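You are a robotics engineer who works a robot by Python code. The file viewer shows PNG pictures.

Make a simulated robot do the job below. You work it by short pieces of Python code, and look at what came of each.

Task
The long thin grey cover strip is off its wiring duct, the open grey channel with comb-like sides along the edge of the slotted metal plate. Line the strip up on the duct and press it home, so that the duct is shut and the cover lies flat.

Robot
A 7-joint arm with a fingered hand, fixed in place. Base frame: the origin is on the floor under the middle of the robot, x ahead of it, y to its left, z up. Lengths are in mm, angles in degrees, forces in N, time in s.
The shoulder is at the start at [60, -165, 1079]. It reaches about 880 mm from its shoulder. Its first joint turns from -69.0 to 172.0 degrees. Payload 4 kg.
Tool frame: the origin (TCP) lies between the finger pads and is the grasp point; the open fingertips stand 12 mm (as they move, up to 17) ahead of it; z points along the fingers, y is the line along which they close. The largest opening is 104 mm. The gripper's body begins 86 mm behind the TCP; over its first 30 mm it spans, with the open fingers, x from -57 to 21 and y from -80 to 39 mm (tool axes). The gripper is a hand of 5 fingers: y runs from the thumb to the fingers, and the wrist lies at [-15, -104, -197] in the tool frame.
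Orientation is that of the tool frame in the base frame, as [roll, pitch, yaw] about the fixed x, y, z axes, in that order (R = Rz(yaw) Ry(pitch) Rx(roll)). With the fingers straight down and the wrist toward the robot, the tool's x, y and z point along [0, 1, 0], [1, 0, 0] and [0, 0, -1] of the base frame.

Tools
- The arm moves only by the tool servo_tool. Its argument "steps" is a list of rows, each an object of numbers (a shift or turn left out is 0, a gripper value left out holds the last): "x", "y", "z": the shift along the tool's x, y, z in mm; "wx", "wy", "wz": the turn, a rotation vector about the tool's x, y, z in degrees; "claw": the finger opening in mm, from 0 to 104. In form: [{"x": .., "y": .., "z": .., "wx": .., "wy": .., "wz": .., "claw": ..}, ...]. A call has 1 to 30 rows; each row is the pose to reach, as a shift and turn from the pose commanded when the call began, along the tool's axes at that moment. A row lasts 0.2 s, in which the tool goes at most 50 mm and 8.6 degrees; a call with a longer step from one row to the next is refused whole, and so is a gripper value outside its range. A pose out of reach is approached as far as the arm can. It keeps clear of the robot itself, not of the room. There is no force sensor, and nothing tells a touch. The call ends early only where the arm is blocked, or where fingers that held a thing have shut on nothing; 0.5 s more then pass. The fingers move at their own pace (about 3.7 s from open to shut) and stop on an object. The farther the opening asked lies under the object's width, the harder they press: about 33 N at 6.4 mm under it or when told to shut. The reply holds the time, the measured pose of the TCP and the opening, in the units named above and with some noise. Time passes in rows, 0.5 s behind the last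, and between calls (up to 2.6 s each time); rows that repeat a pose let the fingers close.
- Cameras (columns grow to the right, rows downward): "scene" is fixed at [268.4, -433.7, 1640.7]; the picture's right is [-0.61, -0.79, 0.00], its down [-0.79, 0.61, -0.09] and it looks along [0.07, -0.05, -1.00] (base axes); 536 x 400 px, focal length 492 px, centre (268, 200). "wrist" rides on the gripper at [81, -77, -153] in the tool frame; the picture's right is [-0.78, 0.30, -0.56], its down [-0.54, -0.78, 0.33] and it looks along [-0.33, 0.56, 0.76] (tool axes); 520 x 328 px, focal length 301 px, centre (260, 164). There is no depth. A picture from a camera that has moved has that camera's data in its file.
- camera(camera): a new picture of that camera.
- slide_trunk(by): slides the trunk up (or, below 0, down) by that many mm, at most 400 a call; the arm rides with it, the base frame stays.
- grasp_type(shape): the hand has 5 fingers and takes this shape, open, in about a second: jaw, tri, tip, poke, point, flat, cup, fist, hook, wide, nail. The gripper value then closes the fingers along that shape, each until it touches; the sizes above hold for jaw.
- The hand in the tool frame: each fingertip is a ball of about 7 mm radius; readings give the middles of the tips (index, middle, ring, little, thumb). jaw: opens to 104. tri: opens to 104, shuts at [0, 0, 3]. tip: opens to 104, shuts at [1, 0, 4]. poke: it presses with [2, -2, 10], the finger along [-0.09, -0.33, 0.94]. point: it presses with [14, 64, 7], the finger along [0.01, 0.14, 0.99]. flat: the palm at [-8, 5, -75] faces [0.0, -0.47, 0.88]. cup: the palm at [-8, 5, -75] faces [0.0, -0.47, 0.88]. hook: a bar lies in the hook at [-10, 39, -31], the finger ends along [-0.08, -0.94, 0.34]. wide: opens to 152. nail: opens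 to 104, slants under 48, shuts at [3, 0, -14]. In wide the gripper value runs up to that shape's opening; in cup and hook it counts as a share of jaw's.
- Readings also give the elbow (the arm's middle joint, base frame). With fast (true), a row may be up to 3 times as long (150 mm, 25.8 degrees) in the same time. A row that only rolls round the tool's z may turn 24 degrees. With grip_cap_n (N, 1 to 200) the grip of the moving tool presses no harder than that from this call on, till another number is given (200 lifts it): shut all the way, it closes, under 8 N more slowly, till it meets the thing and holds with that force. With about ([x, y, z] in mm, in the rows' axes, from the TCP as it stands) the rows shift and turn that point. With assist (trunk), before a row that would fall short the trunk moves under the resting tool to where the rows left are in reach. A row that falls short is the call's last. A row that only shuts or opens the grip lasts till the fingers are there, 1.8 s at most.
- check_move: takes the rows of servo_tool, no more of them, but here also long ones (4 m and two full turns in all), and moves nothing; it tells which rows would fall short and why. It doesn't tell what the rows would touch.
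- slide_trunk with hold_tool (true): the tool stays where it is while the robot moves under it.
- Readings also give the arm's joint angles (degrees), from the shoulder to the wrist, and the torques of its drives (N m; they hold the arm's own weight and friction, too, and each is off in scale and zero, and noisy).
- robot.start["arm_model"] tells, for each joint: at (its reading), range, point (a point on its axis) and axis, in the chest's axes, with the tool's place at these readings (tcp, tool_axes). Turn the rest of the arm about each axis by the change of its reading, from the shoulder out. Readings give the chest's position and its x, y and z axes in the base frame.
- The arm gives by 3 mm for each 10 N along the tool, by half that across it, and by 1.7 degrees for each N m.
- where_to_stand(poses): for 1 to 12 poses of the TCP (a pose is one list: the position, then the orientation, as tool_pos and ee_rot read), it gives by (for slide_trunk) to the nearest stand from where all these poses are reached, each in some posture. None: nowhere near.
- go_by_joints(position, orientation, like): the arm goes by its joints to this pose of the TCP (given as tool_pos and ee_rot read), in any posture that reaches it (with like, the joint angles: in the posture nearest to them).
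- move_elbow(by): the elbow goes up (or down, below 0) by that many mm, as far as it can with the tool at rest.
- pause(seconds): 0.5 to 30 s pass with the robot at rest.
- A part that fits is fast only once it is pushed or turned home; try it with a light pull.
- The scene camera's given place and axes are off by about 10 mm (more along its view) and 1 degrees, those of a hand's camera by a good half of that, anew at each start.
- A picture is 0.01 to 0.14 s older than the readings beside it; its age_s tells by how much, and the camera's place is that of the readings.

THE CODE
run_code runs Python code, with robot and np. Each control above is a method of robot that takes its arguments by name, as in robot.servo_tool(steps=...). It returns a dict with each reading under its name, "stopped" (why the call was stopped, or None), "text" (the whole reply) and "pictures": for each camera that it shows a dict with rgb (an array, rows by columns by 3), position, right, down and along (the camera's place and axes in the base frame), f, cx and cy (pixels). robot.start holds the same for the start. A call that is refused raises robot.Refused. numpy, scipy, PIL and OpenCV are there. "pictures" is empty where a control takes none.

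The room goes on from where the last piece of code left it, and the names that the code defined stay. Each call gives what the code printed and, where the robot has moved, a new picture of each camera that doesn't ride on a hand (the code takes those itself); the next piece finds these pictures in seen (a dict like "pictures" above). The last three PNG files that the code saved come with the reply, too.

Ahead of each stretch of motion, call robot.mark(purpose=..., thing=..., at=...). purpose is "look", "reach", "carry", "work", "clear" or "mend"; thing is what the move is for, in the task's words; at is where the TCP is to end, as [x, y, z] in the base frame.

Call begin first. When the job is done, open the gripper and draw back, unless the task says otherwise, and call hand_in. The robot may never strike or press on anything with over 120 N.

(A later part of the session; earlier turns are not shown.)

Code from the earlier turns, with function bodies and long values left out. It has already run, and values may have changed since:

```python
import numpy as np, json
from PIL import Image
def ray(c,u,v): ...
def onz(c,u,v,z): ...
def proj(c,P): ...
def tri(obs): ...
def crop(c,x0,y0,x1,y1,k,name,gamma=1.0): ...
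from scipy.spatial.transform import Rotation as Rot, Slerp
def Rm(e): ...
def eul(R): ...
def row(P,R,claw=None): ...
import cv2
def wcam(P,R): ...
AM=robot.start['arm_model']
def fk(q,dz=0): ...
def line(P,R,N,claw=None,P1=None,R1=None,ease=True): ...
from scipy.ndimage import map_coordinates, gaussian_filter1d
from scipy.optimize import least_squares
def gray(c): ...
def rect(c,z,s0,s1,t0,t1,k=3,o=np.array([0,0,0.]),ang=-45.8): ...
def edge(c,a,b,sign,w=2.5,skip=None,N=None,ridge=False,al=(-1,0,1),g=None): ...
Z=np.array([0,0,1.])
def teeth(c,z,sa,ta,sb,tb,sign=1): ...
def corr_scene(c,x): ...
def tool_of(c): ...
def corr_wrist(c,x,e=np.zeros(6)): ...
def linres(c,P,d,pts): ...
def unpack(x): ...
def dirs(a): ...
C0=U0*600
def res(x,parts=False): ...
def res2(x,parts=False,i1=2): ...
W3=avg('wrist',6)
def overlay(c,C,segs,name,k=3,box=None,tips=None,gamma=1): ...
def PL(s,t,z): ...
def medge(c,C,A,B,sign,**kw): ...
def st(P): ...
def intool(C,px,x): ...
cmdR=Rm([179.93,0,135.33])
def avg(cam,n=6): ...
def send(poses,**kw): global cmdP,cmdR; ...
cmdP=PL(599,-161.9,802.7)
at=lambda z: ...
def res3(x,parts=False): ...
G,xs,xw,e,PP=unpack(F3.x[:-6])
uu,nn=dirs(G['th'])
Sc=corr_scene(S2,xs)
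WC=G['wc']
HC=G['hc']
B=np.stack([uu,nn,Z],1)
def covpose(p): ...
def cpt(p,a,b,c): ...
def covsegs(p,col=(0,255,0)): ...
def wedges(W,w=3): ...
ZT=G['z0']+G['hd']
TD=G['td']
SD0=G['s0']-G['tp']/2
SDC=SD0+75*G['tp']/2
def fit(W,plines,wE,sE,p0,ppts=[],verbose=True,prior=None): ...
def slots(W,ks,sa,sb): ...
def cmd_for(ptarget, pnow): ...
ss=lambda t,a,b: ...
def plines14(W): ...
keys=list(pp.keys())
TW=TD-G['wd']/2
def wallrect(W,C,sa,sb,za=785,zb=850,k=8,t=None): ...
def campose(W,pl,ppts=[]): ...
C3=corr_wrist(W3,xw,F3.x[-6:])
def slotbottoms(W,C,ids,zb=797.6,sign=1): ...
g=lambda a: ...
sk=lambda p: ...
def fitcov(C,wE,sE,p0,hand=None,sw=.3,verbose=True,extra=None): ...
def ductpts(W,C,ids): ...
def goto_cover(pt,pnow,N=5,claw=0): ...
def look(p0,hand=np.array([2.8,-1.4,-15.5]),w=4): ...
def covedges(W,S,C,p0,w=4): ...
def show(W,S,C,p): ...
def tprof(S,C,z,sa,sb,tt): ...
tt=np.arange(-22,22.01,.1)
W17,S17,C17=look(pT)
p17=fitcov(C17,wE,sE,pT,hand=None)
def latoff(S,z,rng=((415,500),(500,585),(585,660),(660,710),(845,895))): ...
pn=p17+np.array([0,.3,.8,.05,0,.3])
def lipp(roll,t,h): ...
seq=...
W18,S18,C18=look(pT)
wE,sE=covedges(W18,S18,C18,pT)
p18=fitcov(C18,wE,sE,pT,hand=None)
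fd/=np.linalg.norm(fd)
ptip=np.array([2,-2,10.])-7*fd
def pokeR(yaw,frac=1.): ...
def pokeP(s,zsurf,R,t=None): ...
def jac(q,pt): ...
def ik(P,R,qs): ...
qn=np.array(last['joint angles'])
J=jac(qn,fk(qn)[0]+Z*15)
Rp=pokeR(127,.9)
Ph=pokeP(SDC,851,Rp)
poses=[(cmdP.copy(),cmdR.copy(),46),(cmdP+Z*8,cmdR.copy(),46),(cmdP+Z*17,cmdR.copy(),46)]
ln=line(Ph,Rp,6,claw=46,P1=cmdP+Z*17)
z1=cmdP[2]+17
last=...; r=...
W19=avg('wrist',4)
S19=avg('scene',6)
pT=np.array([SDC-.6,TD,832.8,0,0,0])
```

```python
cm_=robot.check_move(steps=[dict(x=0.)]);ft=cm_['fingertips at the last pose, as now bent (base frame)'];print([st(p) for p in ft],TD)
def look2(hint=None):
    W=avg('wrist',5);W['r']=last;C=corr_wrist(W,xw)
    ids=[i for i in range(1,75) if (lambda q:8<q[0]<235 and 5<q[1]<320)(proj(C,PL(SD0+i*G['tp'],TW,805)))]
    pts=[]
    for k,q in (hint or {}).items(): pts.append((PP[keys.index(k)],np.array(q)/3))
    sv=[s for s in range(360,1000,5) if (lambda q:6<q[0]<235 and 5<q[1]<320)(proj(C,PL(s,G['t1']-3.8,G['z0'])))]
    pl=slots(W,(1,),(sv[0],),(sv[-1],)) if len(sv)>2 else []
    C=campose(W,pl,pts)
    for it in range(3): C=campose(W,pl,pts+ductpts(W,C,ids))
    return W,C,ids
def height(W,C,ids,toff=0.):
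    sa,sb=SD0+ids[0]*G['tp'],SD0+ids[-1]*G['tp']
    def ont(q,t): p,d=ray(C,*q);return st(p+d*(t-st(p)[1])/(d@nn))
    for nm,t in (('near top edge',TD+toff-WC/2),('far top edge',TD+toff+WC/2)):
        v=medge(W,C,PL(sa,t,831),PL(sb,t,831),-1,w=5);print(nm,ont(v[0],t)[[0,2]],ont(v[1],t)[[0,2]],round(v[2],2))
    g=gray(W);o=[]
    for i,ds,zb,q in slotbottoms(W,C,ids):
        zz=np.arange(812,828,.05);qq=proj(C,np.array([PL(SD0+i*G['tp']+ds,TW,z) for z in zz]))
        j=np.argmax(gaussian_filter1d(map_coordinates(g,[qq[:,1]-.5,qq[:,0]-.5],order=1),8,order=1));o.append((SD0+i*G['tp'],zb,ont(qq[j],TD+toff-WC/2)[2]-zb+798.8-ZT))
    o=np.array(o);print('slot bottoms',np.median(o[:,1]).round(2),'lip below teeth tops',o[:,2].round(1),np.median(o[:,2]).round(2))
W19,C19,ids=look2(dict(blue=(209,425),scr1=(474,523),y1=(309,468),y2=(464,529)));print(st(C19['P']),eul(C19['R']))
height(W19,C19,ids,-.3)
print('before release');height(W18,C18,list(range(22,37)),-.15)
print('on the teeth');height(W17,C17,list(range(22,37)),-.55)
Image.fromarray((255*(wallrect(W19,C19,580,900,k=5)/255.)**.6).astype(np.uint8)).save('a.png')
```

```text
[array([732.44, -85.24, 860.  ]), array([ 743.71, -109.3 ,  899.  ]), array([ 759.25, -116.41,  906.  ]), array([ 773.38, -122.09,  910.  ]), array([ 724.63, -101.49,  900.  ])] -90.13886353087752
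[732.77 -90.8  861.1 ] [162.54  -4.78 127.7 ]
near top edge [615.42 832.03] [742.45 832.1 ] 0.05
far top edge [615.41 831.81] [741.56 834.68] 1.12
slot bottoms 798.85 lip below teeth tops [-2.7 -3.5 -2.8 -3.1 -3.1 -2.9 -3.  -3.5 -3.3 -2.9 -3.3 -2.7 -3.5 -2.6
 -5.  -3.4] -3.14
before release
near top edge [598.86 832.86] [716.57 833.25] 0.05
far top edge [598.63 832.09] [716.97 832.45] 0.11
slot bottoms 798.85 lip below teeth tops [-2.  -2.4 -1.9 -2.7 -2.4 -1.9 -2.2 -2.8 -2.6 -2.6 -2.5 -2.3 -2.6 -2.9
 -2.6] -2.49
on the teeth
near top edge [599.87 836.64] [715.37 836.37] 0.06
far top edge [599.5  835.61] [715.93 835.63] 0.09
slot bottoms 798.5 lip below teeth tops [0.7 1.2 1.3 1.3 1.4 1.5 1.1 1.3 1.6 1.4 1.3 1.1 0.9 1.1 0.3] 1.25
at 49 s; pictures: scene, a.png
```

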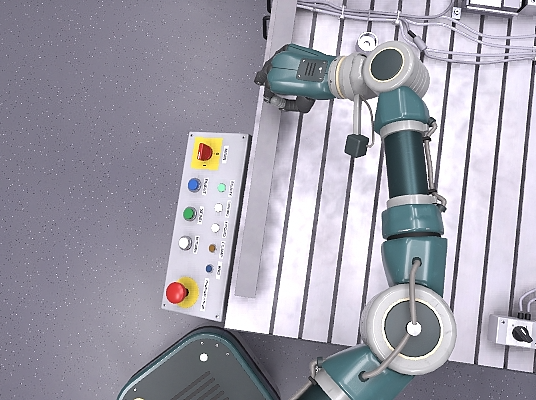

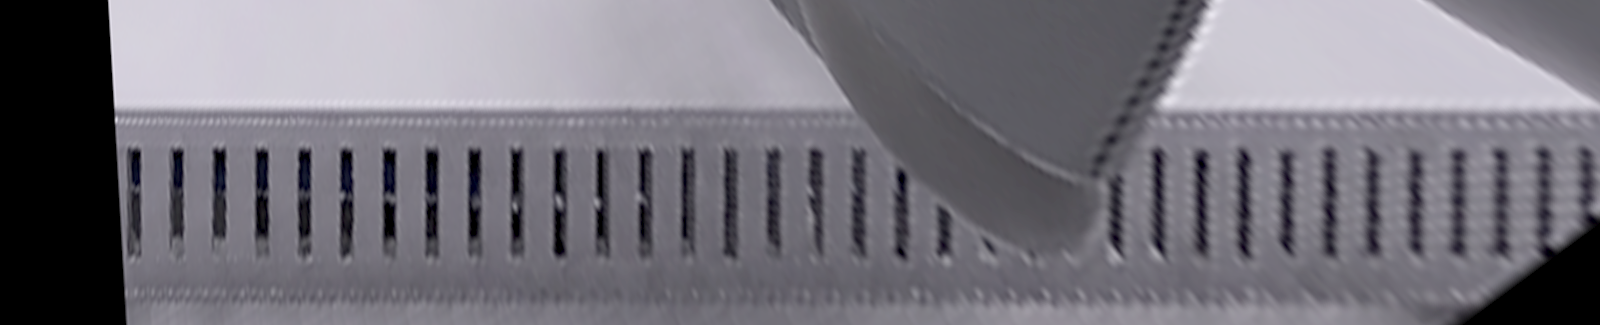

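```python
tq0=np.array(last['joint torques'])
robot.mark(purpose='work',thing='grey cover strip',at=[float(v) for v in pokeP(SDC,829,Rp)])
r=send([(pokeP(SDC-1,z,Rp,TD-1),Rp) for z in (846,839,834,831,828,825,822,819,816)])
def force(r,tq0):
    q=np.array(r['joint angles']);J=jac(q,fk(q)[0]);F=np.linalg.lstsq(J,np.array(r['joint torques'])-tq0,rcond=None)[0];print('force (s,t,z)',B.T@F,'tip',st(np.array(r['tool_pos'])+Rm(r['ee_rot'])@r['fingertips'][0]))
force(r,tq0)
W20,C20,ids=look2();print(st(C20['P']),eul(C20['R']));S20=avg('scene',6);latoff(S20,830)
height(W20,C20,ids,-.1)
Image.fromarray((255*(np.vstack([wallrect(W19,C19,580,900,k=5),wallrect(W20,C20,580,900,k=5)])/255.)**.6).astype(np.uint8)).save('a.png')
overlay(W20,C20,[],'b.png',tips=r['fingertips'][:1],gamma=.8)
```

```text
cmd [ 446.25 -588.97  825.95] [162.6, -4.66, 127.71] stopped None
clock: 50.9
tool_pos: [445.3, -590.1, 839.2]
ee_rot: [161.7, -4.4, 127.5]
opening: 0.0
shape: poke
fingertips: [[1.8, -0.6, 2.8], [-8.9, -3.8, -46.5], [-24.6, -6.4, -55.0], [-37.9, -9.0, -60.9], [6.1, -3.0, -40.8]]
joint angles: [56.6, 86.3, -71.6, 50.5, 155.2, -72.6, -88.5]
joint torques: [-0.34, 3.71, -1.58, -0.16, -1.84, 0.69, -0.4]
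elbow: [96.9, -502.2, 1063.3]
joints allow a turn about the tool's z of: [50.0, -30.0]
trunk travel left (down, up): [-574.0, 336.0]
chest position: [-1.4, -1.9, 1078.4]
chest axes: [[1.0, -0.0003, 0.0011], [0.0003, 1.0, 0.0024], [-0.0011, -0.0024, 1.0]]
force (s,t,z) [  1.09   1.3  -19.61] tip [730.05 -93.71 836.5 ]
[731.34 -93.53 837.48] [161.82  -4.45 127.63]
[[457.5  542.5  622.5  685.   870.  ]
 [-17.2  -17.2  -17.3  -17.7  -17.5 ]
 [ 16.2   16.    16.2   15.9   16.4 ]
 [ -0.5   -0.6   -0.55  -0.9   -0.55]]
near top edge [606.68 828.47] [726.66 829.22] 0.03
far top edge [606.69 828.81] [726.57 829.05] 1.9
slot bottoms 800.35 lip below teeth tops [-8.1 -8.  -8.4  2.3 -0.5 -0.4 -8.3 -0.3  2.4  2.4  2.8 -5.3 -7.8 -5.3
 -5.2] -5.23
at 51 s; pictures: scene, a.png, b.png
```

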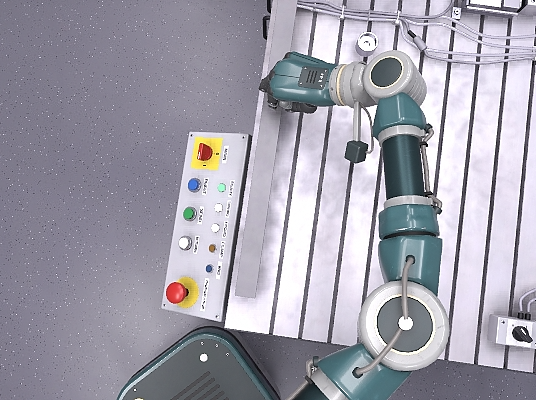

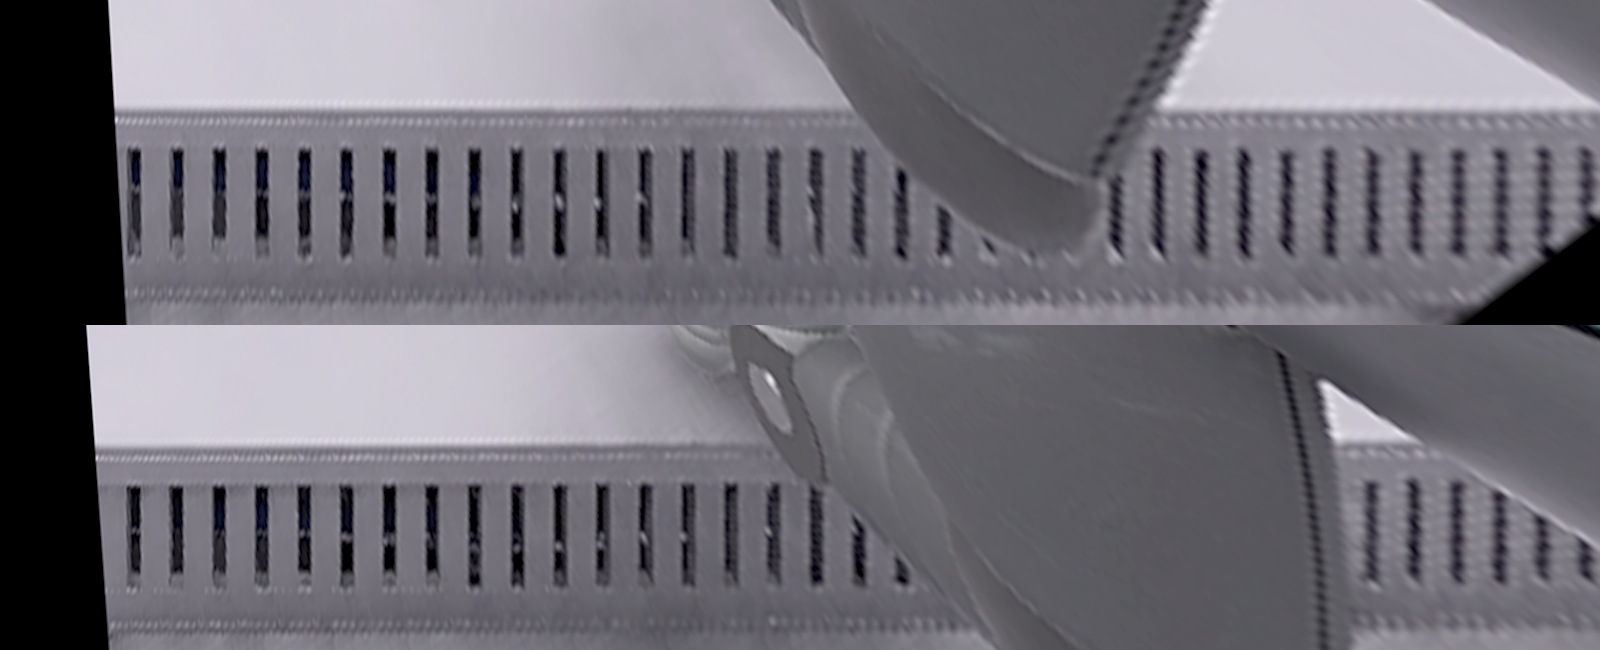

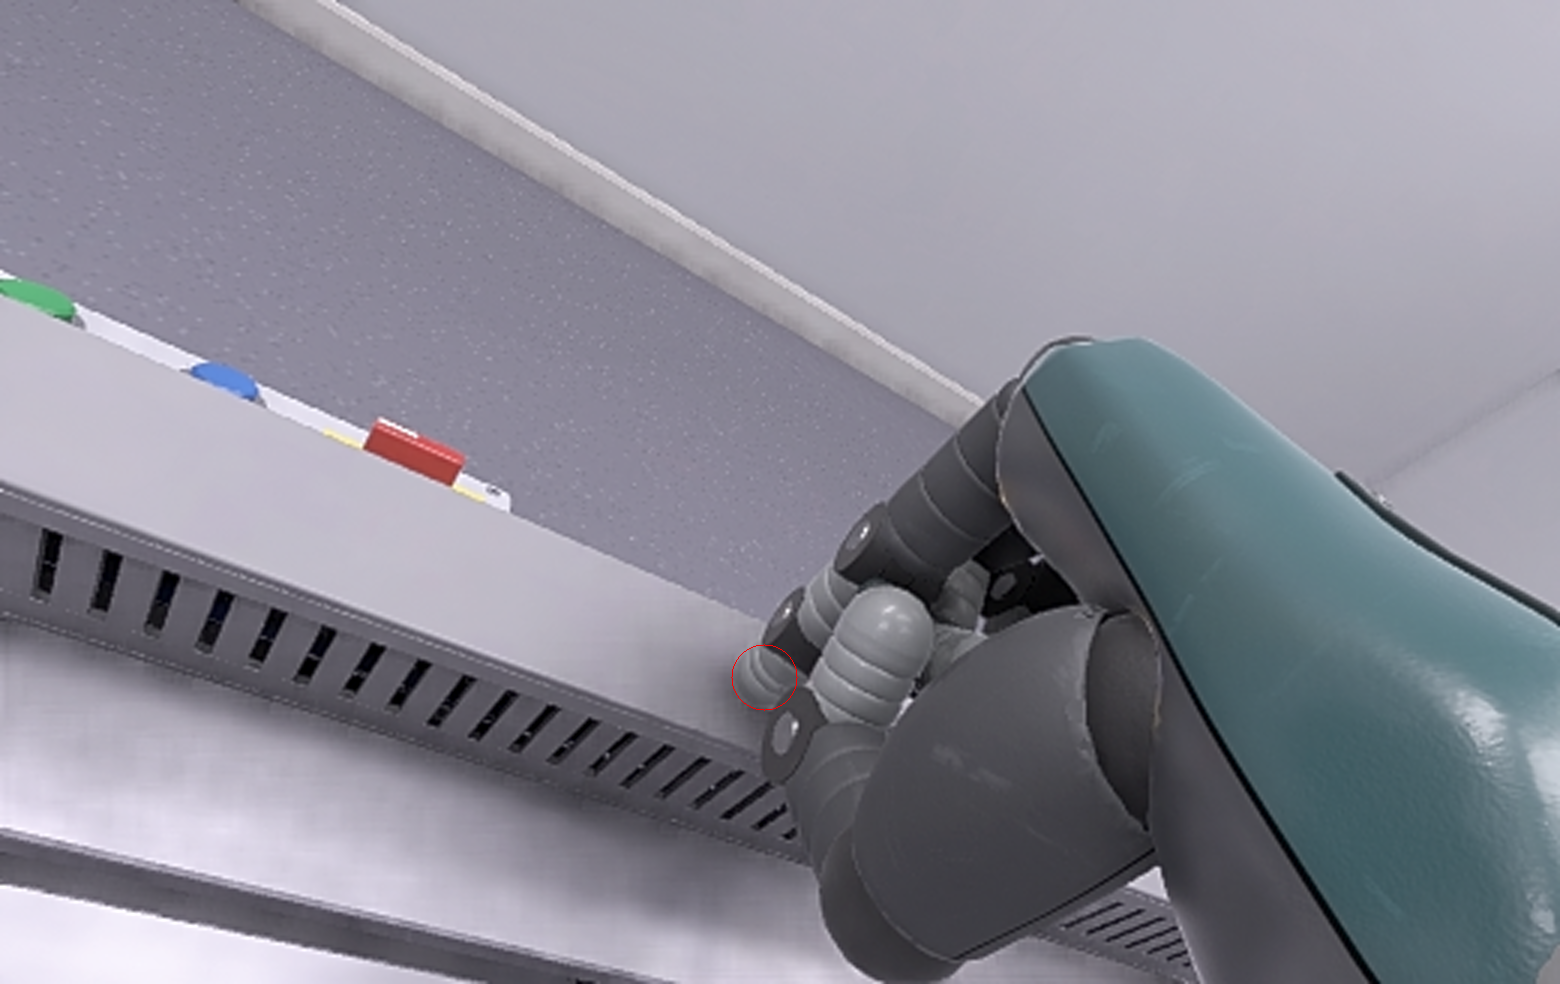

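```python
def zprof(W,C,ids,zz,phase):
    g=gray(W);sv=np.array([SD0+(i+phase)*G['tp']+d for i in ids for d in ((-.6,-.3,0,.3,.6) if phase==0 else np.arange(-2,2.1,.5))])
    P=C0+(sv[:,None,None]-600)*uu+TW*nn+zz[None,:,None]*Z;q=proj(C,P)
    return map_coordinates(g,[q[...,1]-.5,q[...,0]-.5],order=1,mode='nearest').mean(0)
def centres(W,C,ids):
    g=gray(W);o=[];ds=np.arange(-4,4.01,.05)
    for i in ids:
        s=SD0+i*G['tp'];P=C0+(s+ds[None,:,None]-600)*uu+TW*nn+np.arange(803,814.1,.5)[:,None,None]*Z;q=proj(C,P)
        pr=map_coordinates(g,[q[...,1]-.5,q[...,0]-.5],order=1,mode='nearest').mean(0);w_=np.clip((np.median(pr)*.9-pr),0,np.median(pr)*.12)
        if w_.sum()>0: o.append((i,(ds*w_).sum()/w_.sum()))
    return o
def zline(W,C,ids,zc,kind,phase,w=2):
    out=[]
    for part in (ids[:len(ids)//2],ids[len(ids)//2:]):
        zz=np.arange(zc-w-2,zc+w+2,.05);pr=zprof(W,C,part,zz,phase)
        d={'ridge':-gaussian_filter1d(pr,8,order=2),'up':gaussian_filter1d(pr,8,order=1),'down':-gaussian_filter1d(pr,8,order=1)}[kind]
        z=zz[40+d[40:-40].argmax()];out.append(PL(SD0+(np.mean(part)+phase)*G['tp'],TW,z))
    return out
print('W3 seam',[st(p) for p in zline(W3,C3,list(range(6,20)),792,'ridge',.5)],'slot bottom',[st(p) for p in zline(W3,C3,list(range(6,20)),798.8,'up',0)],'top',[st(p) for p in zline(W3,C3,list(range(6,20)),827.4,'up',.5)])
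zz=np.arange(780,840,.1);img=np.full((900,1500,3),255,np.uint8)
for j,(W,C) in enumerate(((W18,C18),(W19,C19),(W20,C20))):
    for ph,col in ((0,(255,0,0)),(.5,(0,0,255))):
        pr=zprof(W,C,range(24,36),zz,ph);cv2.polylines(img,[np.stack([(zz-780)*25,300*(j+1)-pr*1.5],1).astype(np.int32)],False,col,1,cv2.LINE_AA)
for z in range(780,840,2): cv2.line(img,((z-780)*25,0),((z-780)*25,900),(200,200,200) if z%10 else (90,90,90),1)
Image.fromarray(img).save('a.png');crop(W20,0,150,130,300,9,'b.png',.7)
```

```text
W3 seam [array([ 492.03, -105.09,  790.  ]), array([ 551.57, -105.09,  790.  ])] slot bottom [array([ 487.78, -105.09,  798.85]), array([ 547.32, -105.09,  798.8 ])] top [array([ 492.03, -105.09,  827.4 ]), array([ 551.57, -105.09,  827.35])]
at 51 s; pictures: a.png, b.png
```

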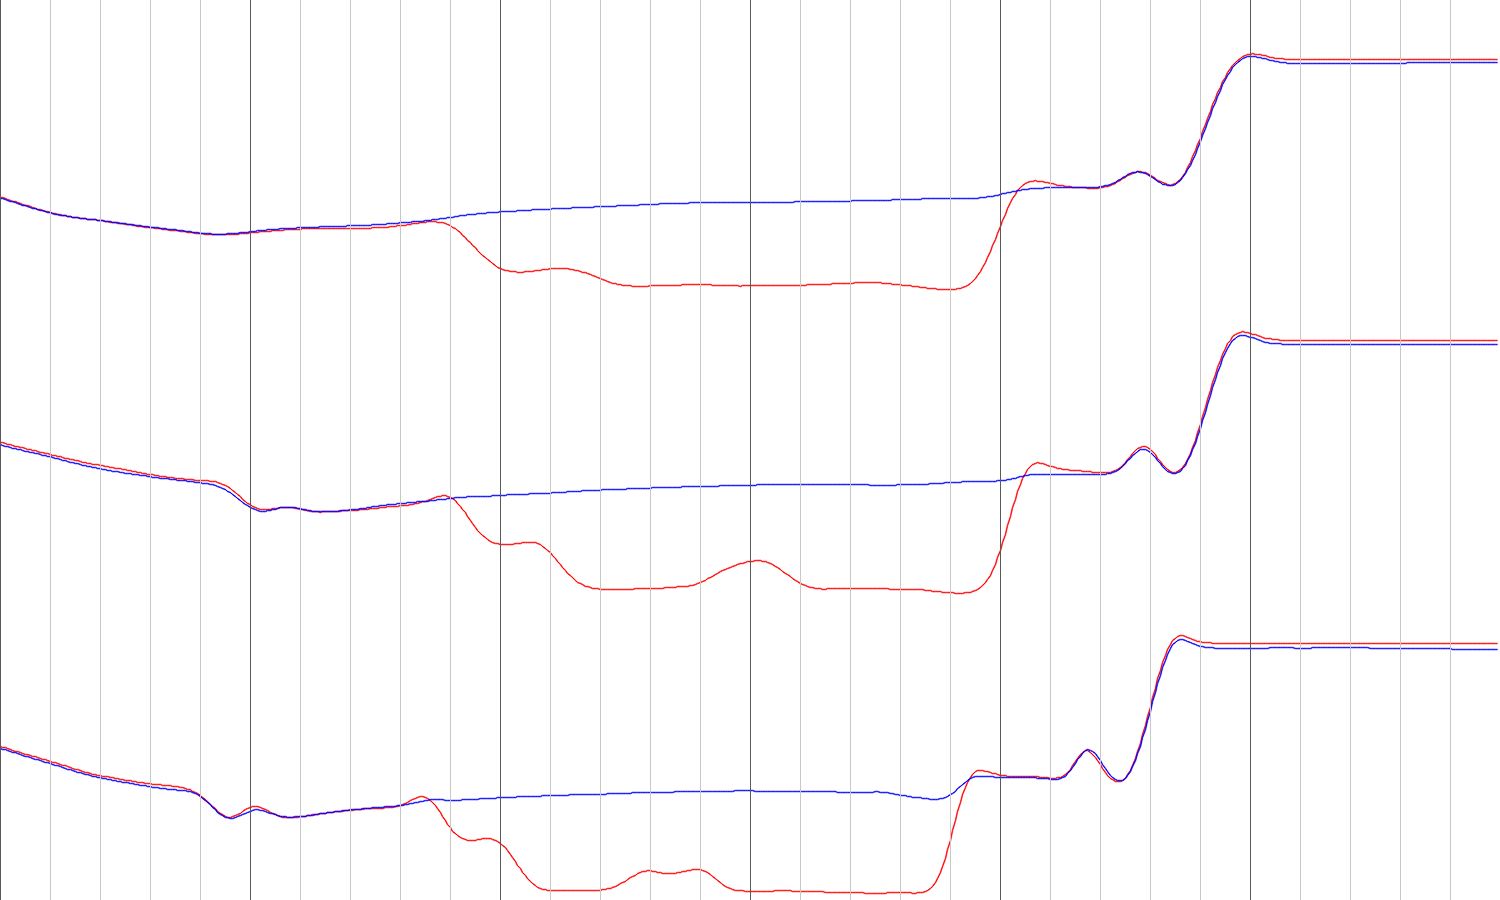

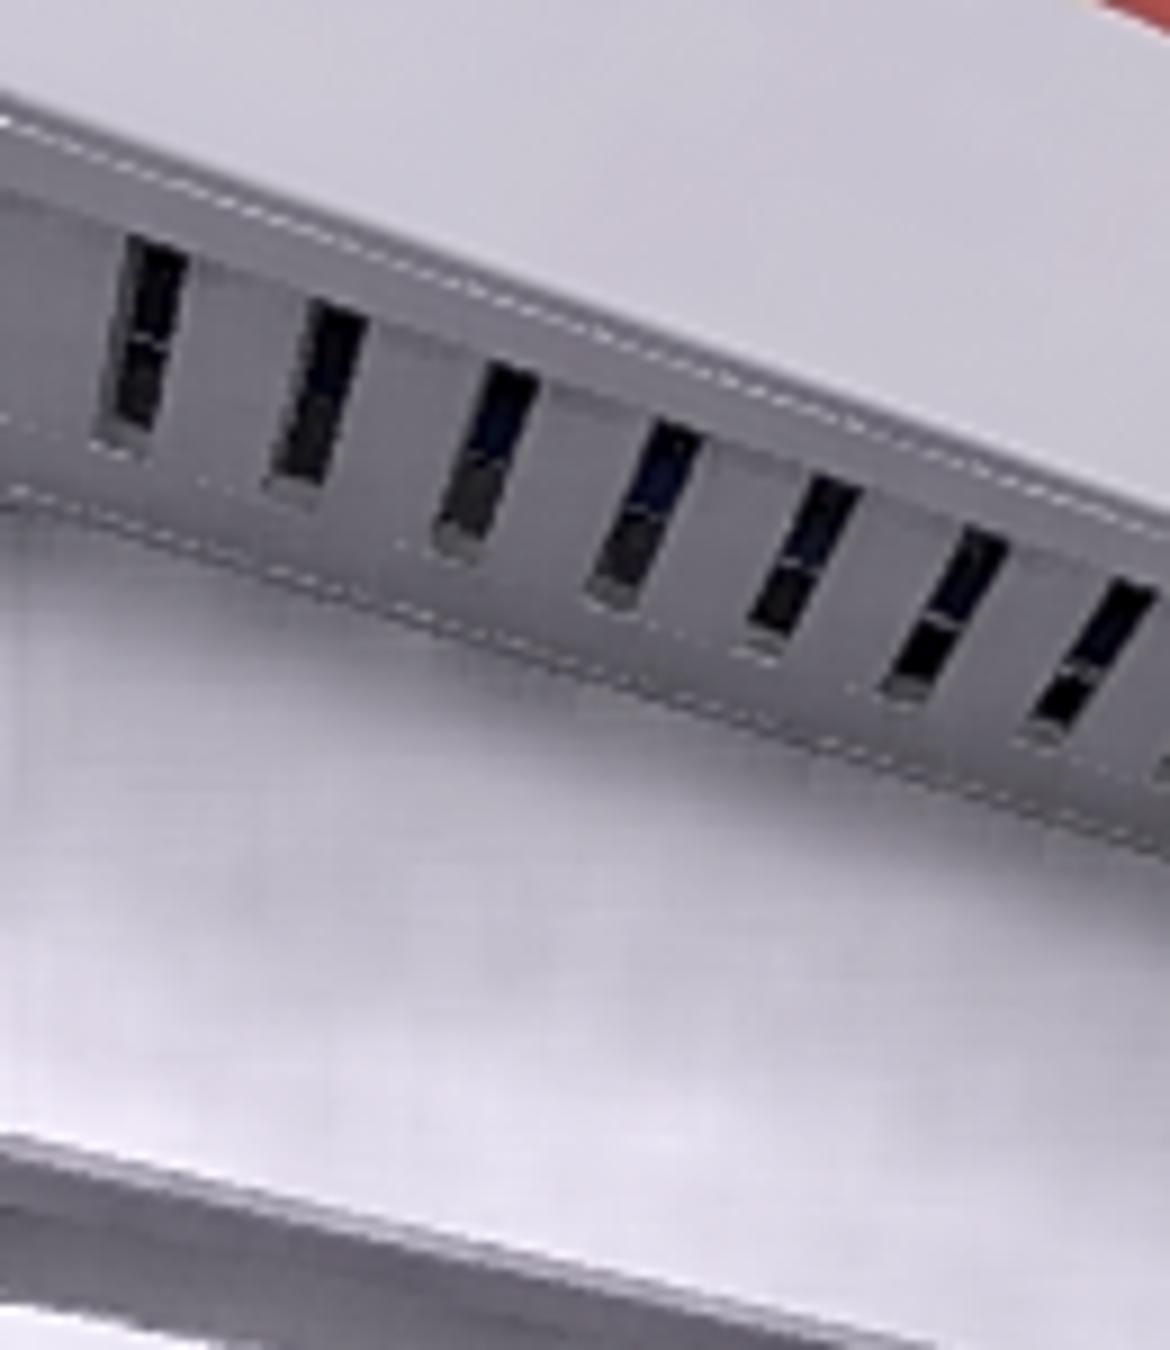

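```python
def measure(W,S,hint=None,ids=None,plot=None,toff=None):
    C=corr_wrist(W,xw)
    if ids is None: ids=[i for i in range(1,75) if (lambda q:8<q[0]<225 and 5<q[1]<320)(proj(C,PL(SD0+i*G['tp'],TW,805)))]
    pts=[(PP[keys.index(k)],np.array(q)/3) for k,q in (hint or {}).items()]
    sv=[s for s in range(360,1000,5) if (lambda q:6<q[0]<235 and 5<q[1]<320)(proj(C,PL(s,G['t1']-3.8,G['z0'])))]
    pl=slots(W,(1,),(sv[0],),(sv[-1],)) if len(sv)>2 else []
    C=campose(W,pl,pts)
    for it in range(3):
        sm=zline(W,C,ids,791.5,'ridge',.5,w=2);l2=[((TW,791.5),[proj(C,p) for p in sm])]*3
        cs=[(PL(SD0+i*G['tp'],TW,808.5),proj(C,PL(SD0+i*G['tp']+d,TW,808.5))) for i,d in centres(W,C,ids)]
        C=campose(W,pl+l2,pts+cs)
    sm=zline(W,C,ids,791.5,'ridge',.5,w=1);lb=zline(W,C,ids,819.5,'up',0,w=3.5);tp_=zline(W,C,ids,827.5,'up',.5,w=3.5)
    if toff is None:
        s_=SD0+np.mean(ids)*G['tp'];sv,I=tprof(S,Sc,830.5,max(415,s_-150),s_+10,TD+tt);d=gaussian_filter1d(I.mean(0),8,order=2);l=(tt<-13)&(tt>-20.5);rr=(tt>13)&(tt<20.5);toff=(tt[l][d[l].argmax()]+tt[rr][d[rr].argmax()])/2
    def ont(P,t): p=C['position'];d=P-p;return st(p+d*(t-st(p)[1])/(d@nn))
    t=TD+toff-WC/2
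    for a,b,c in zip(sm,lb,tp_): print('s %.0f seam %.2f lip %.2f top %.2f (wall: %.2f) toff %.2f'%(st(a)[0],a[2],ont(b,t)[2]-a[2]+791.5-ZT,ont(c,t)[2]-a[2]+791.5,c[2]-a[2],toff))
    return C
C19=measure(W19,S19,dict(scr1=(474,523)));C20=measure(W20,S20,dict(scr1=(494,491)))
r=send([(pokeP(SDC-1,z,Rp,TD),Rp) for z in (813,810,807,804)]);force(r,tq0)
W21=avg('wrist',5);S21=avg('scene',6);W21['r']=r
C21=measure(W21,S21);latoff(S21,830)
Image.fromarray((255*(np.vstack([wallrect(W,C,580,900,k=5) for W,C in ((W19,C19),(W20,C20),(W21,C21))])/255.)**.6).astype(np.uint8)).save('a.png')
overlay(W21,C21,[],'b.png',tips=r['fingertips'][:1],gamma=.8)
```

```text
s 645 seam 791.80 lip -3.16 top 832.20 (wall: 36.85) toff -0.35
s 709 seam 790.50 lip -0.59 top 834.72 (wall: 39.40) toff -0.35
s 637 seam 791.25 lip -4.20 top 830.84 (wall: 35.75) toff -0.65
s 700 seam 791.30 lip -4.15 top 830.99 (wall: 35.90) toff -0.65
cmd [ 446.96 -588.26  813.95] [162.6, -4.66, 127.71] stopped None
clock: 52.2
tool_pos: [445.7, -590.1, 839.4]
ee_rot: [160.6, -4.3, 127.4]
opening: 0.0
shape: poke
fingertips: [[1.8, -0.6, 2.8], [-8.9, -3.8, -46.5], [-24.6, -6.4, -55.0], [-37.9, -9.0, -60.9], [6.1, -3.0, -40.8]]
joint angles: [55.8, 85.3, -71.4, 48.7, 156.6, -73.1, -89.6]
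joint torques: [-6.78, -1.31, -8.22, 0.16, -5.22, 1.54, -0.77]
elbow: [102.5, -501.7, 1057.6]
joints allow a turn about the tool's z of: [50.0, -20.0]
trunk travel left (down, up): [-574.0, 336.0]
chest position: [-4.1, 1.0, 1079.0]
chest axes: [[1.0, -0.0003, 0.0036], [0.0003, 1.0, 0.0], [-0.0036, 0.0, 1.0]]
force (s,t,z) [  2.74   2.2  -38.51] tip [730.34 -93.38 836.7 ]
s 637 seam 790.50 lip -1.97 top 833.08 (wall: 38.15) toff -0.65
s 700 seam 790.50 lip -1.78 top 833.32 (wall: 38.40) toff -0.65
[[457.5  542.5  622.5  685.   870.  ]
 [-17.2  -17.2  -17.3  -17.7  -17.5 ]
 [ 16.1   16.    16.2   15.9   16.4 ]
 [ -0.55  -0.6   -0.55  -0.9   -0.55]]
at 52 s; pictures: scene, a.png, b.png
```

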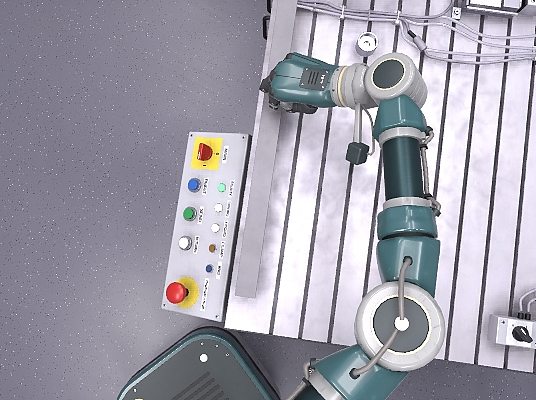

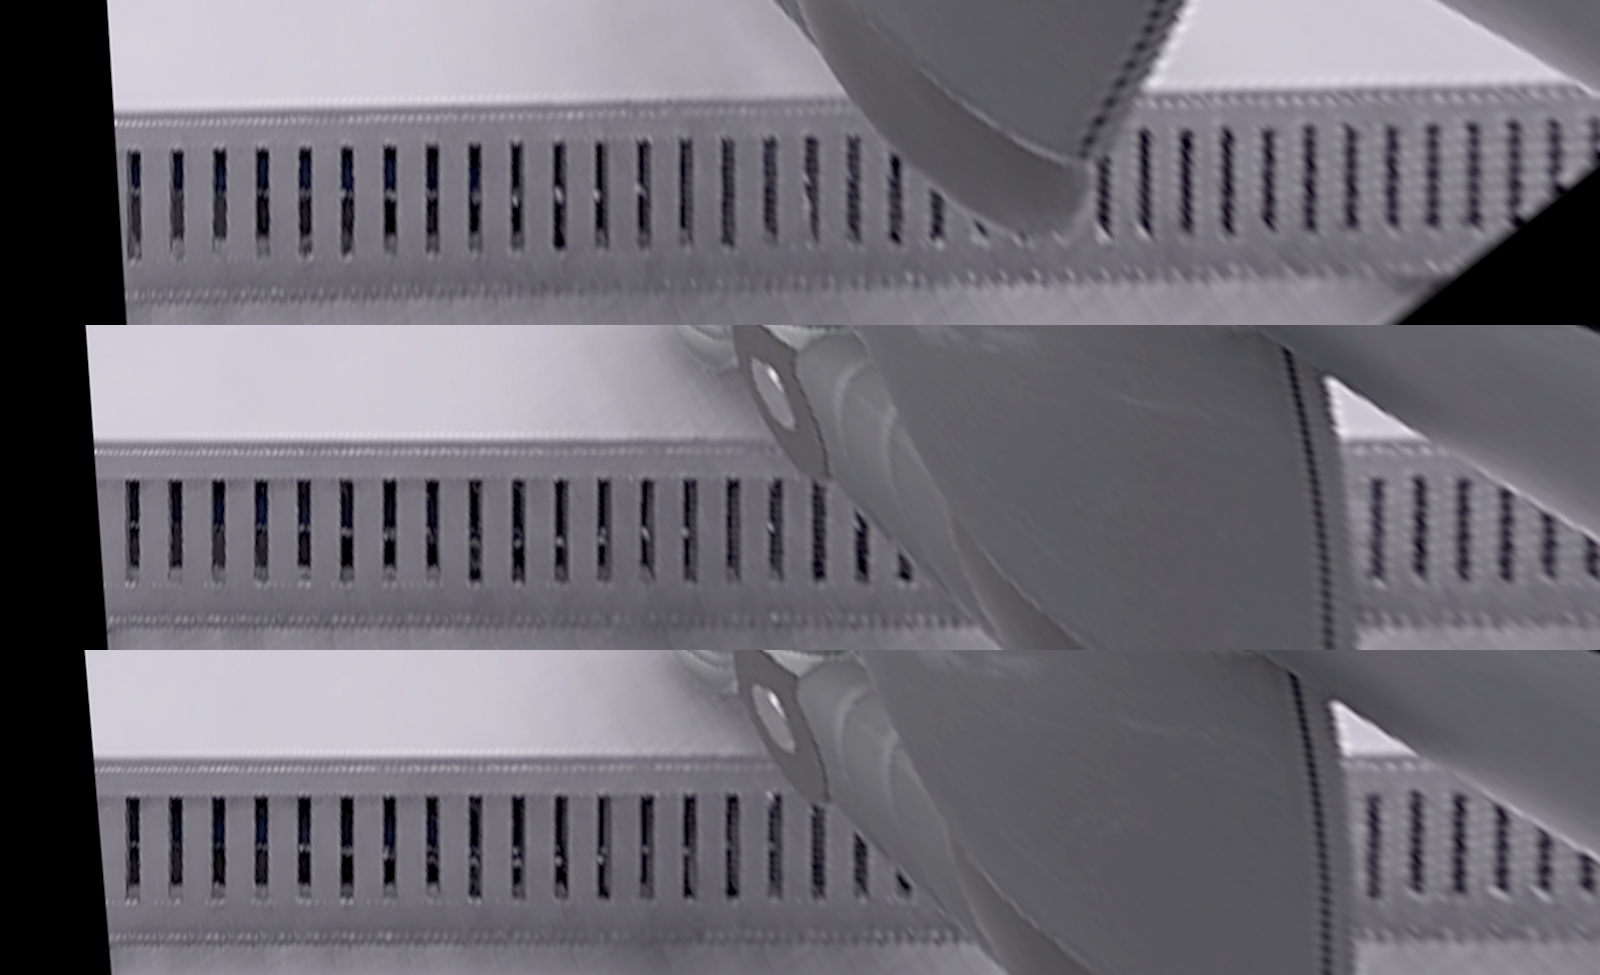

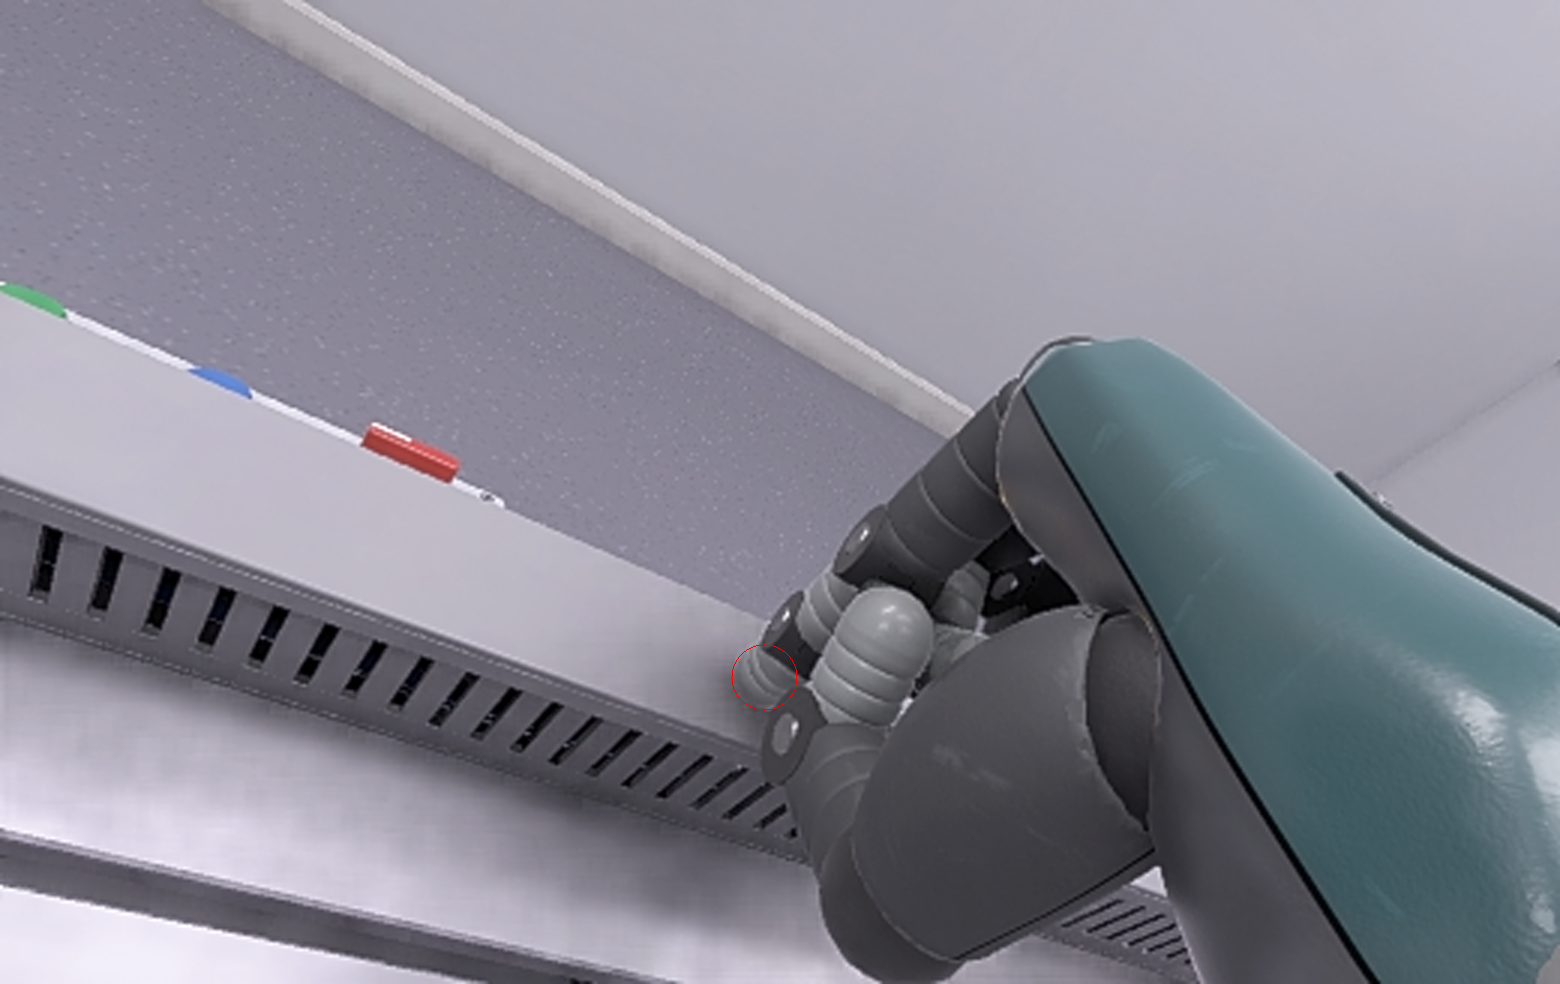

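```python
def feats(W,C,part):
    zz=np.arange(783,836,.05);a=zprof(W,C,part,zz,0);b=zprof(W,C,part,zz,.5)
    pick=lambda d,lo,hi:zz[(zz>lo)&(zz<hi)][d[(zz>lo)&(zz<hi)].argmax()]
    top=pick(gaussian_filter1d(b,8,order=1),822,835);lip=pick(gaussian_filter1d(a-b,8,order=1),top-11,top-5)
    ra=gaussian_filter1d(a/b,4);m=(zz>794)&(zz<806);i=np.where(m&(ra<.88))[0][0];sb=zz[i]
    seam=pick(-gaussian_filter1d(a+2*b,8,order=2),sb-8.6,sb-6)
    return top,lip,sb,seam
def measure(W,parts,hint=None,toff=-.5):
    C=corr_wrist(W,xw);pts=[(PP[keys.index(k)],np.array(q)/3) for k,q in (hint or {}).items()]
    sv=[s for s in range(360,1000,5) if (lambda q:6<q[0]<235 and 5<q[1]<320)(proj(C,PL(s,G['t1']-3.8,G['z0'])))]
    pl=slots(W,(1,),(sv[0],),(sv[-1],)) if len(sv)>2 else []
    C=campose(W,pl,pts)
    for it in range(4):
        l2=[((TW,798.8),[proj(C,PL(SD0+np.mean(p)*G['tp'],TW,feats(W,C,p)[2]))]*2) for p in parts]
        cs=[(PL(SD0+i*G['tp'],TW,808.5),proj(C,PL(SD0+i*G['tp']+d,TW,808.5))) for p in parts for i,d in centres(W,C,p)]
        C=campose(W,pl+l2,pts+cs)
    t=TD+toff-WC/2
    def ont(s,z): p=C['position'];d=PL(s,TW,z)-p;return st(p+d*(t-st(p)[1])/(d@nn))[2]
    for p in parts:
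        s=SD0+np.mean(p)*G['tp'];top,lip,sb,seam=feats(W,C,p)
        print('  s %.0f slotbottom %.2f seam %.2f lip %.2f top %.2f | top-seam %.2f top-slotbottom %.2f'%(s,sb,seam,ont(s,lip),ont(s,top),ont(s,top)-seam,ont(s,top)-sb))
    return C
rg=lambda a,b:list(range(a,b))
print('before');C19=measure(W19,[rg(24,30),rg(30,36),rg(36,41),rg(48,53),rg(53,56)],dict(scr1=(474,523)),-.35)
print('20 N');C20=measure(W20,[rg(24,30),rg(30,36),rg(53,57),rg(57,61)],dict(scr1=(494,491)),-.6)
print('39 N');C21=measure(W21,[rg(24,30),rg(30,36),rg(53,57),rg(57,61)],dict(scr1=(487,496)),-.6)
Image.fromarray((255*(np.vstack([wallrect(W,C,580,1060,k=4,za=780) for W,C in ((W19,C19),(W20,C20),(W21,C21))])/255.)**.6).astype(np.uint8)).save('a.png')
```

```text
before
  s 637 slotbottom 798.70 seam 791.70 lip 824.49 top 832.25 | top-seam 40.55 top-slotbottom 33.55
  s 688 slotbottom 798.65 seam 791.65 lip 824.39 top 832.30 | top-seam 40.65 top-slotbottom 33.65
  s 734 slotbottom 798.80 seam 791.65 lip 824.34 top 832.25 | top-seam 40.60 top-slotbottom 33.45
  s 837 slotbottom 798.65 seam 791.50 lip 824.34 top 832.00 | top-seam 40.50 top-slotbottom 33.35
  s 871 slotbottom 799.05 seam 791.20 lip 824.24 top 831.91 | top-seam 40.71 top-slotbottom 32.86
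20 N
Traceback (most recent call last):
  File "code51", line 26, in <module>
    print('20 N');C20=measure(W20,[rg(24,30),rg(30,36),rg(53,57),rg(57,61)],dict(scr1=(494,491)),-.6)
                      ~~~~~~~^^^^^^^^^^^^^^^^^^^^^^^^^^^^^^^^^^^^^^^^^^^^^^^^^^^^^^^^^^^^^^^^^^^^^^^^
  File "code51", line 15, in measure
    l2=[((TW,798.8),[proj(C,PL(SD0+np.mean(p)*G['tp'],TW,feats(W,C,p)[2]))]*2) for p in parts]
                                                         ~~~~~^^^^^^^
  File "code51", line 6, in feats
    ra=gaussian_filter1d(a/b,4);m=(zz>794)&(zz<806);i=np.where(m&(ra<.88))[0][0];sb=zz[i]
                                                      ~~~~~~~~~~~~~~~~~~~~~~~^^^
IndexError: index 0 is out of bounds for axis 0 with size 0
at 52 s; pictures: none, as the robot has not moved
```

```python
def feats(W,C,part):
    g=gray(W);sv=np.arange(SD0+(part[0]-.5)*G['tp'],SD0+(part[-1]+.5)*G['tp'],.15);zz=np.arange(783,836,.05)
    P=C0+(sv[:,None,None]-600)*uu+TW*nn+zz[None,:,None]*Z;q=proj(C,P);I=map_coordinates(g,[q[...,1]-.5,q[...,0]-.5],order=1,mode='nearest')
    pr=I[:,(zz>804)&(zz<814)].mean(1);ph=2*np.pi*(sv-SD0)/G['tp'];a0=np.angle((-(pr-pr.mean())*np.exp(1j*ph)).sum());c=np.cos(ph-a0)
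    a=I[c>.9].mean(0);b=I[c<0].mean(0)
    pick=lambda d,lo,hi:zz[(zz>lo)&(zz<hi)][d[(zz>lo)&(zz<hi)].argmax()]
    top=pick(gaussian_filter1d(b,8,order=1),822,835);lip=pick(gaussian_filter1d(a-b,8,order=1),top-11,top-5)
    seam=pick(-gaussian_filter1d(I.mean(0),8,order=2),top-37.6,top-34.6)
    return top,lip,seam,a0/2/np.pi*G['tp']
def measure(W,parts,hint=None,toff=-.5):
    C=corr_wrist(W,xw);pts=[(PP[keys.index(k)],np.array(q)/3) for k,q in (hint or {}).items()]*3
    sv=[s for s in range(360,1000,5) if (lambda q:6<q[0]<235 and 5<q[1]<320)(proj(C,PL(s,G['t1']-3.8,G['z0'])))]
    pl=slots(W,(1,),(sv[0],),(sv[-1],)) if len(sv)>2 else []
    C=campose(W,pl,pts)
    for it in range(3):
        l2=[];cs=[]
        for p in parts:
            s=SD0+np.mean(p)*G['tp'];top,lip,seam,ds=feats(W,C,p)
            l2.append(((TW,791.6),[proj(C,PL(s,TW,seam))]*2));cs+=[(PL(s,TW,809),proj(C,PL(s+ds,TW,809+seam-791.6)))]*5
        C=campose(W,pl+l2,pts+cs)
    t=TD+toff-WC/2
    def ont(s,z): p=C['position'];d=PL(s,TW,z)-p;return st(p+d*(t-st(p)[1])/(d@nn))[2]
    for p in parts:
        s=SD0+np.mean(p)*G['tp'];top,lip,seam,ds=feats(W,C,p)
        print('  s %.0f ds %.2f seam %.2f lip %.2f top %.2f | top-seam %.2f lip-seam %.2f'%(s,ds,seam,ont(s,lip),ont(s,top),ont(s,top)-seam,ont(s,lip)-seam))
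    return C
print('before');C19=measure(W19,[rg(24,30),rg(30,36),rg(36,41),rg(48,53),rg(53,56)],dict(scr1=(474,523)),-.35)
print('20 N');C20=measure(W20,[rg(24,30),rg(30,36),rg(52,55)],dict(scr1=(494,491)),-.6)
print('39 N');C21=measure(W21,[rg(24,30),rg(30,36),rg(52,55)],dict(scr1=(487,496)),-.6)
Image.fromarray((255*(np.vstack([wallrect(W,C,580,1060,k=3.2,za=780) for W,C in ((W19,C19),(W20,C20),(W21,C21))])/255.)**.6).astype(np.uint8)).save('a.png')
```

```text
before
  s 637 ds -0.06 seam 791.55 lip 824.33 top 832.10 | top-seam 40.55 lip-seam 32.78
  s 688 ds -0.01 seam 791.65 lip 824.33 top 832.19 | top-seam 40.54 lip-seam 32.68
  s 734 ds -0.02 seam 791.60 lip 824.38 top 832.29 | top-seam 40.69 lip-seam 32.78
  s 837 ds 0.12 seam 791.80 lip 824.53 top 832.24 | top-seam 40.44 lip-seam 32.73
  s 871 ds 0.15 seam 791.30 lip 824.48 top 832.19 | top-seam 40.89 lip-seam 33.18
20 N
  s 637 ds -0.14 seam 791.30 lip 822.75 top 830.46 | top-seam 39.16 lip-seam 31.45
  s 688 ds 0.17 seam 791.35 lip 822.75 top 830.55 | top-seam 39.20 lip-seam 31.40
  s 862 ds 0.79 seam 791.60 lip 822.75 top 830.41 | top-seam 38.81 lip-seam 31.15
39 N
  s 637 ds -0.00 seam 791.60 lip 822.91 top 830.56 | top-seam 38.96 lip-seam 31.31
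  s 688 ds -0.01 seam 791.55 lip 822.86 top 830.66 | top-seam 39.11 lip-seam 31.31
  s 862 ds 0.32 seam 791.65 lip 822.91 top 830.51 | top-seam 38.86 lip-seam 31.26
at 52 s; pictures: a.png
```

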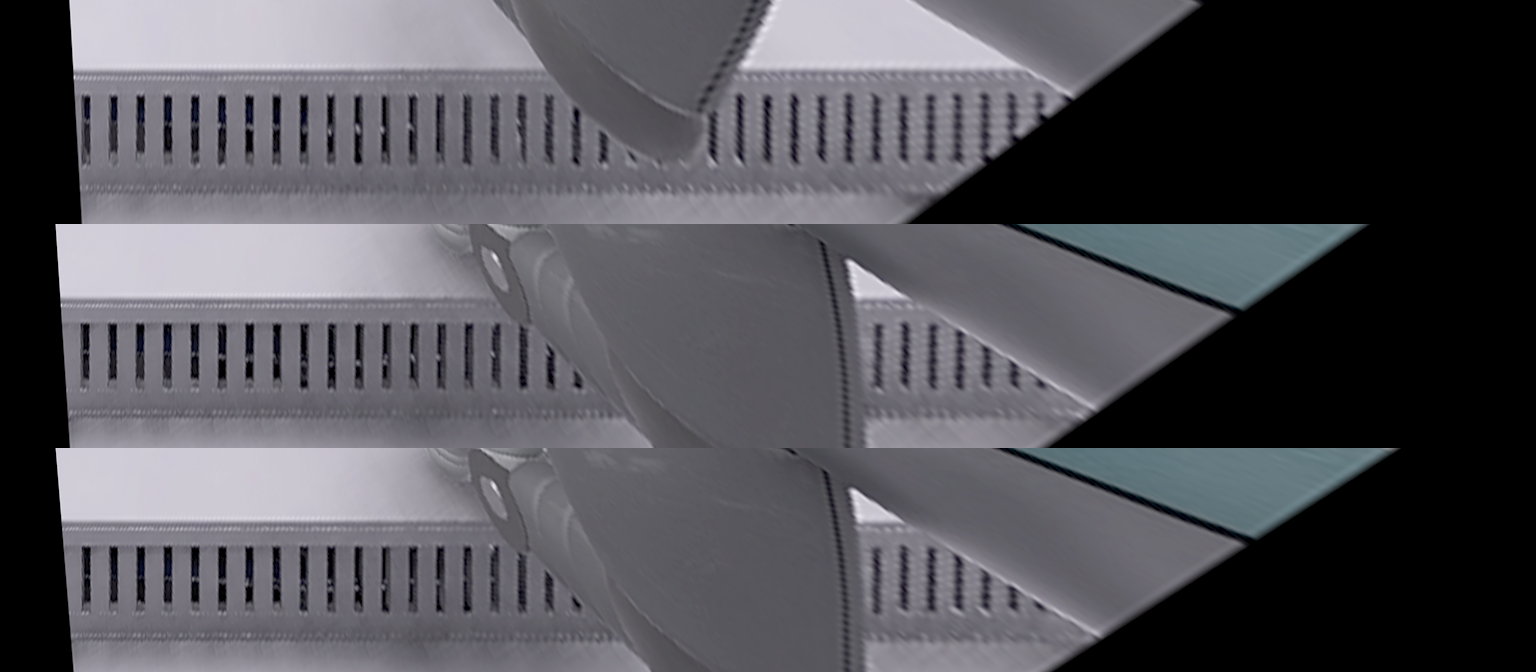

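```python
Rn=Rm([179.9,0,135.1]);Pn=PL(SDC+1.5,TD-.2,0)
robot.mark(purpose='reach',thing='grey cover strip',at=[float(Pn[0]),float(Pn[1]),813])
up=[(pokeP(SDC-1,z,Rp,TD-.5),Rp) for z in (811,820,829,837)]
r=send(up+line(Pn+Z*855,Rn,5,P1=up[-1][0],R1=Rp))
W22=avg('wrist',5);S22=avg('scene',6);W22['r']=r;latoff(S22,830.4)
C22=measure(W22,[rg(22,28),rg(28,34),rg(34,38)],None,-.6)
overlay(W22,C22,[],'a.png',gamma=.8)
Image.fromarray((255*(wallrect(W22,C22,560,900,k=4.5,za=780)/255.)**.6).astype(np.uint8)).save('b.png')
```

```text
cmd [ 447.87 -587.09  855.  ] [179.9, 0.0, 135.1] stopped None
clock: 54.4
tool_pos: [450.0, -587.5, 857.3]
ee_rot: [179.8, 0.0, 135.1]
opening: 0.0
shape: poke
fingertips: [[1.8, 1.6, 3.9], [-8.9, -3.8, -46.5], [-24.6, -6.4, -55.0], [-37.9, -9.0, -60.9], [6.1, -3.0, -40.8]]
joint angles: [66.1, 84.5, -66.5, 57.5, 124.0, -78.3, -76.8]
joint torques: [7.99, 6.57, 5.21, 0.12, 0.71, 0.32, 0.09]
elbow: [111.8, -499.8, 1063.1]
joints allow a turn about the tool's z of: [240.0, -40.0]
trunk travel left (down, up): [-574.0, 336.0]
chest position: [1.8, -5.6, 1078.7]
chest axes: [[1.0, 0.0, -0.0015], [0.0, 1.0, 0.0048], [0.0015, -0.0048, 1.0]]
[[457.5 542.5 622.5 685.  870. ]
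 [-17.3 -17.3 -17.6 -17.5 -17.4]
 [ 16.1  15.9  16.   15.9  16.4]
 [ -0.6  -0.7  -0.8  -0.8  -0.5]]
  s 620 ds -0.09 seam 791.85 lip 825.58 top 834.12 | top-seam 42.27 lip-seam 33.73
  s 671 ds 0.05 seam 791.20 lip 825.82 top 834.40 | top-seam 43.20 lip-seam 34.62
  s 713 ds 0.49 seam 790.65 lip 825.92 top 834.64 | top-seam 43.99 lip-seam 35.27
at 54 s; pictures: scene, a.png, b.png
```

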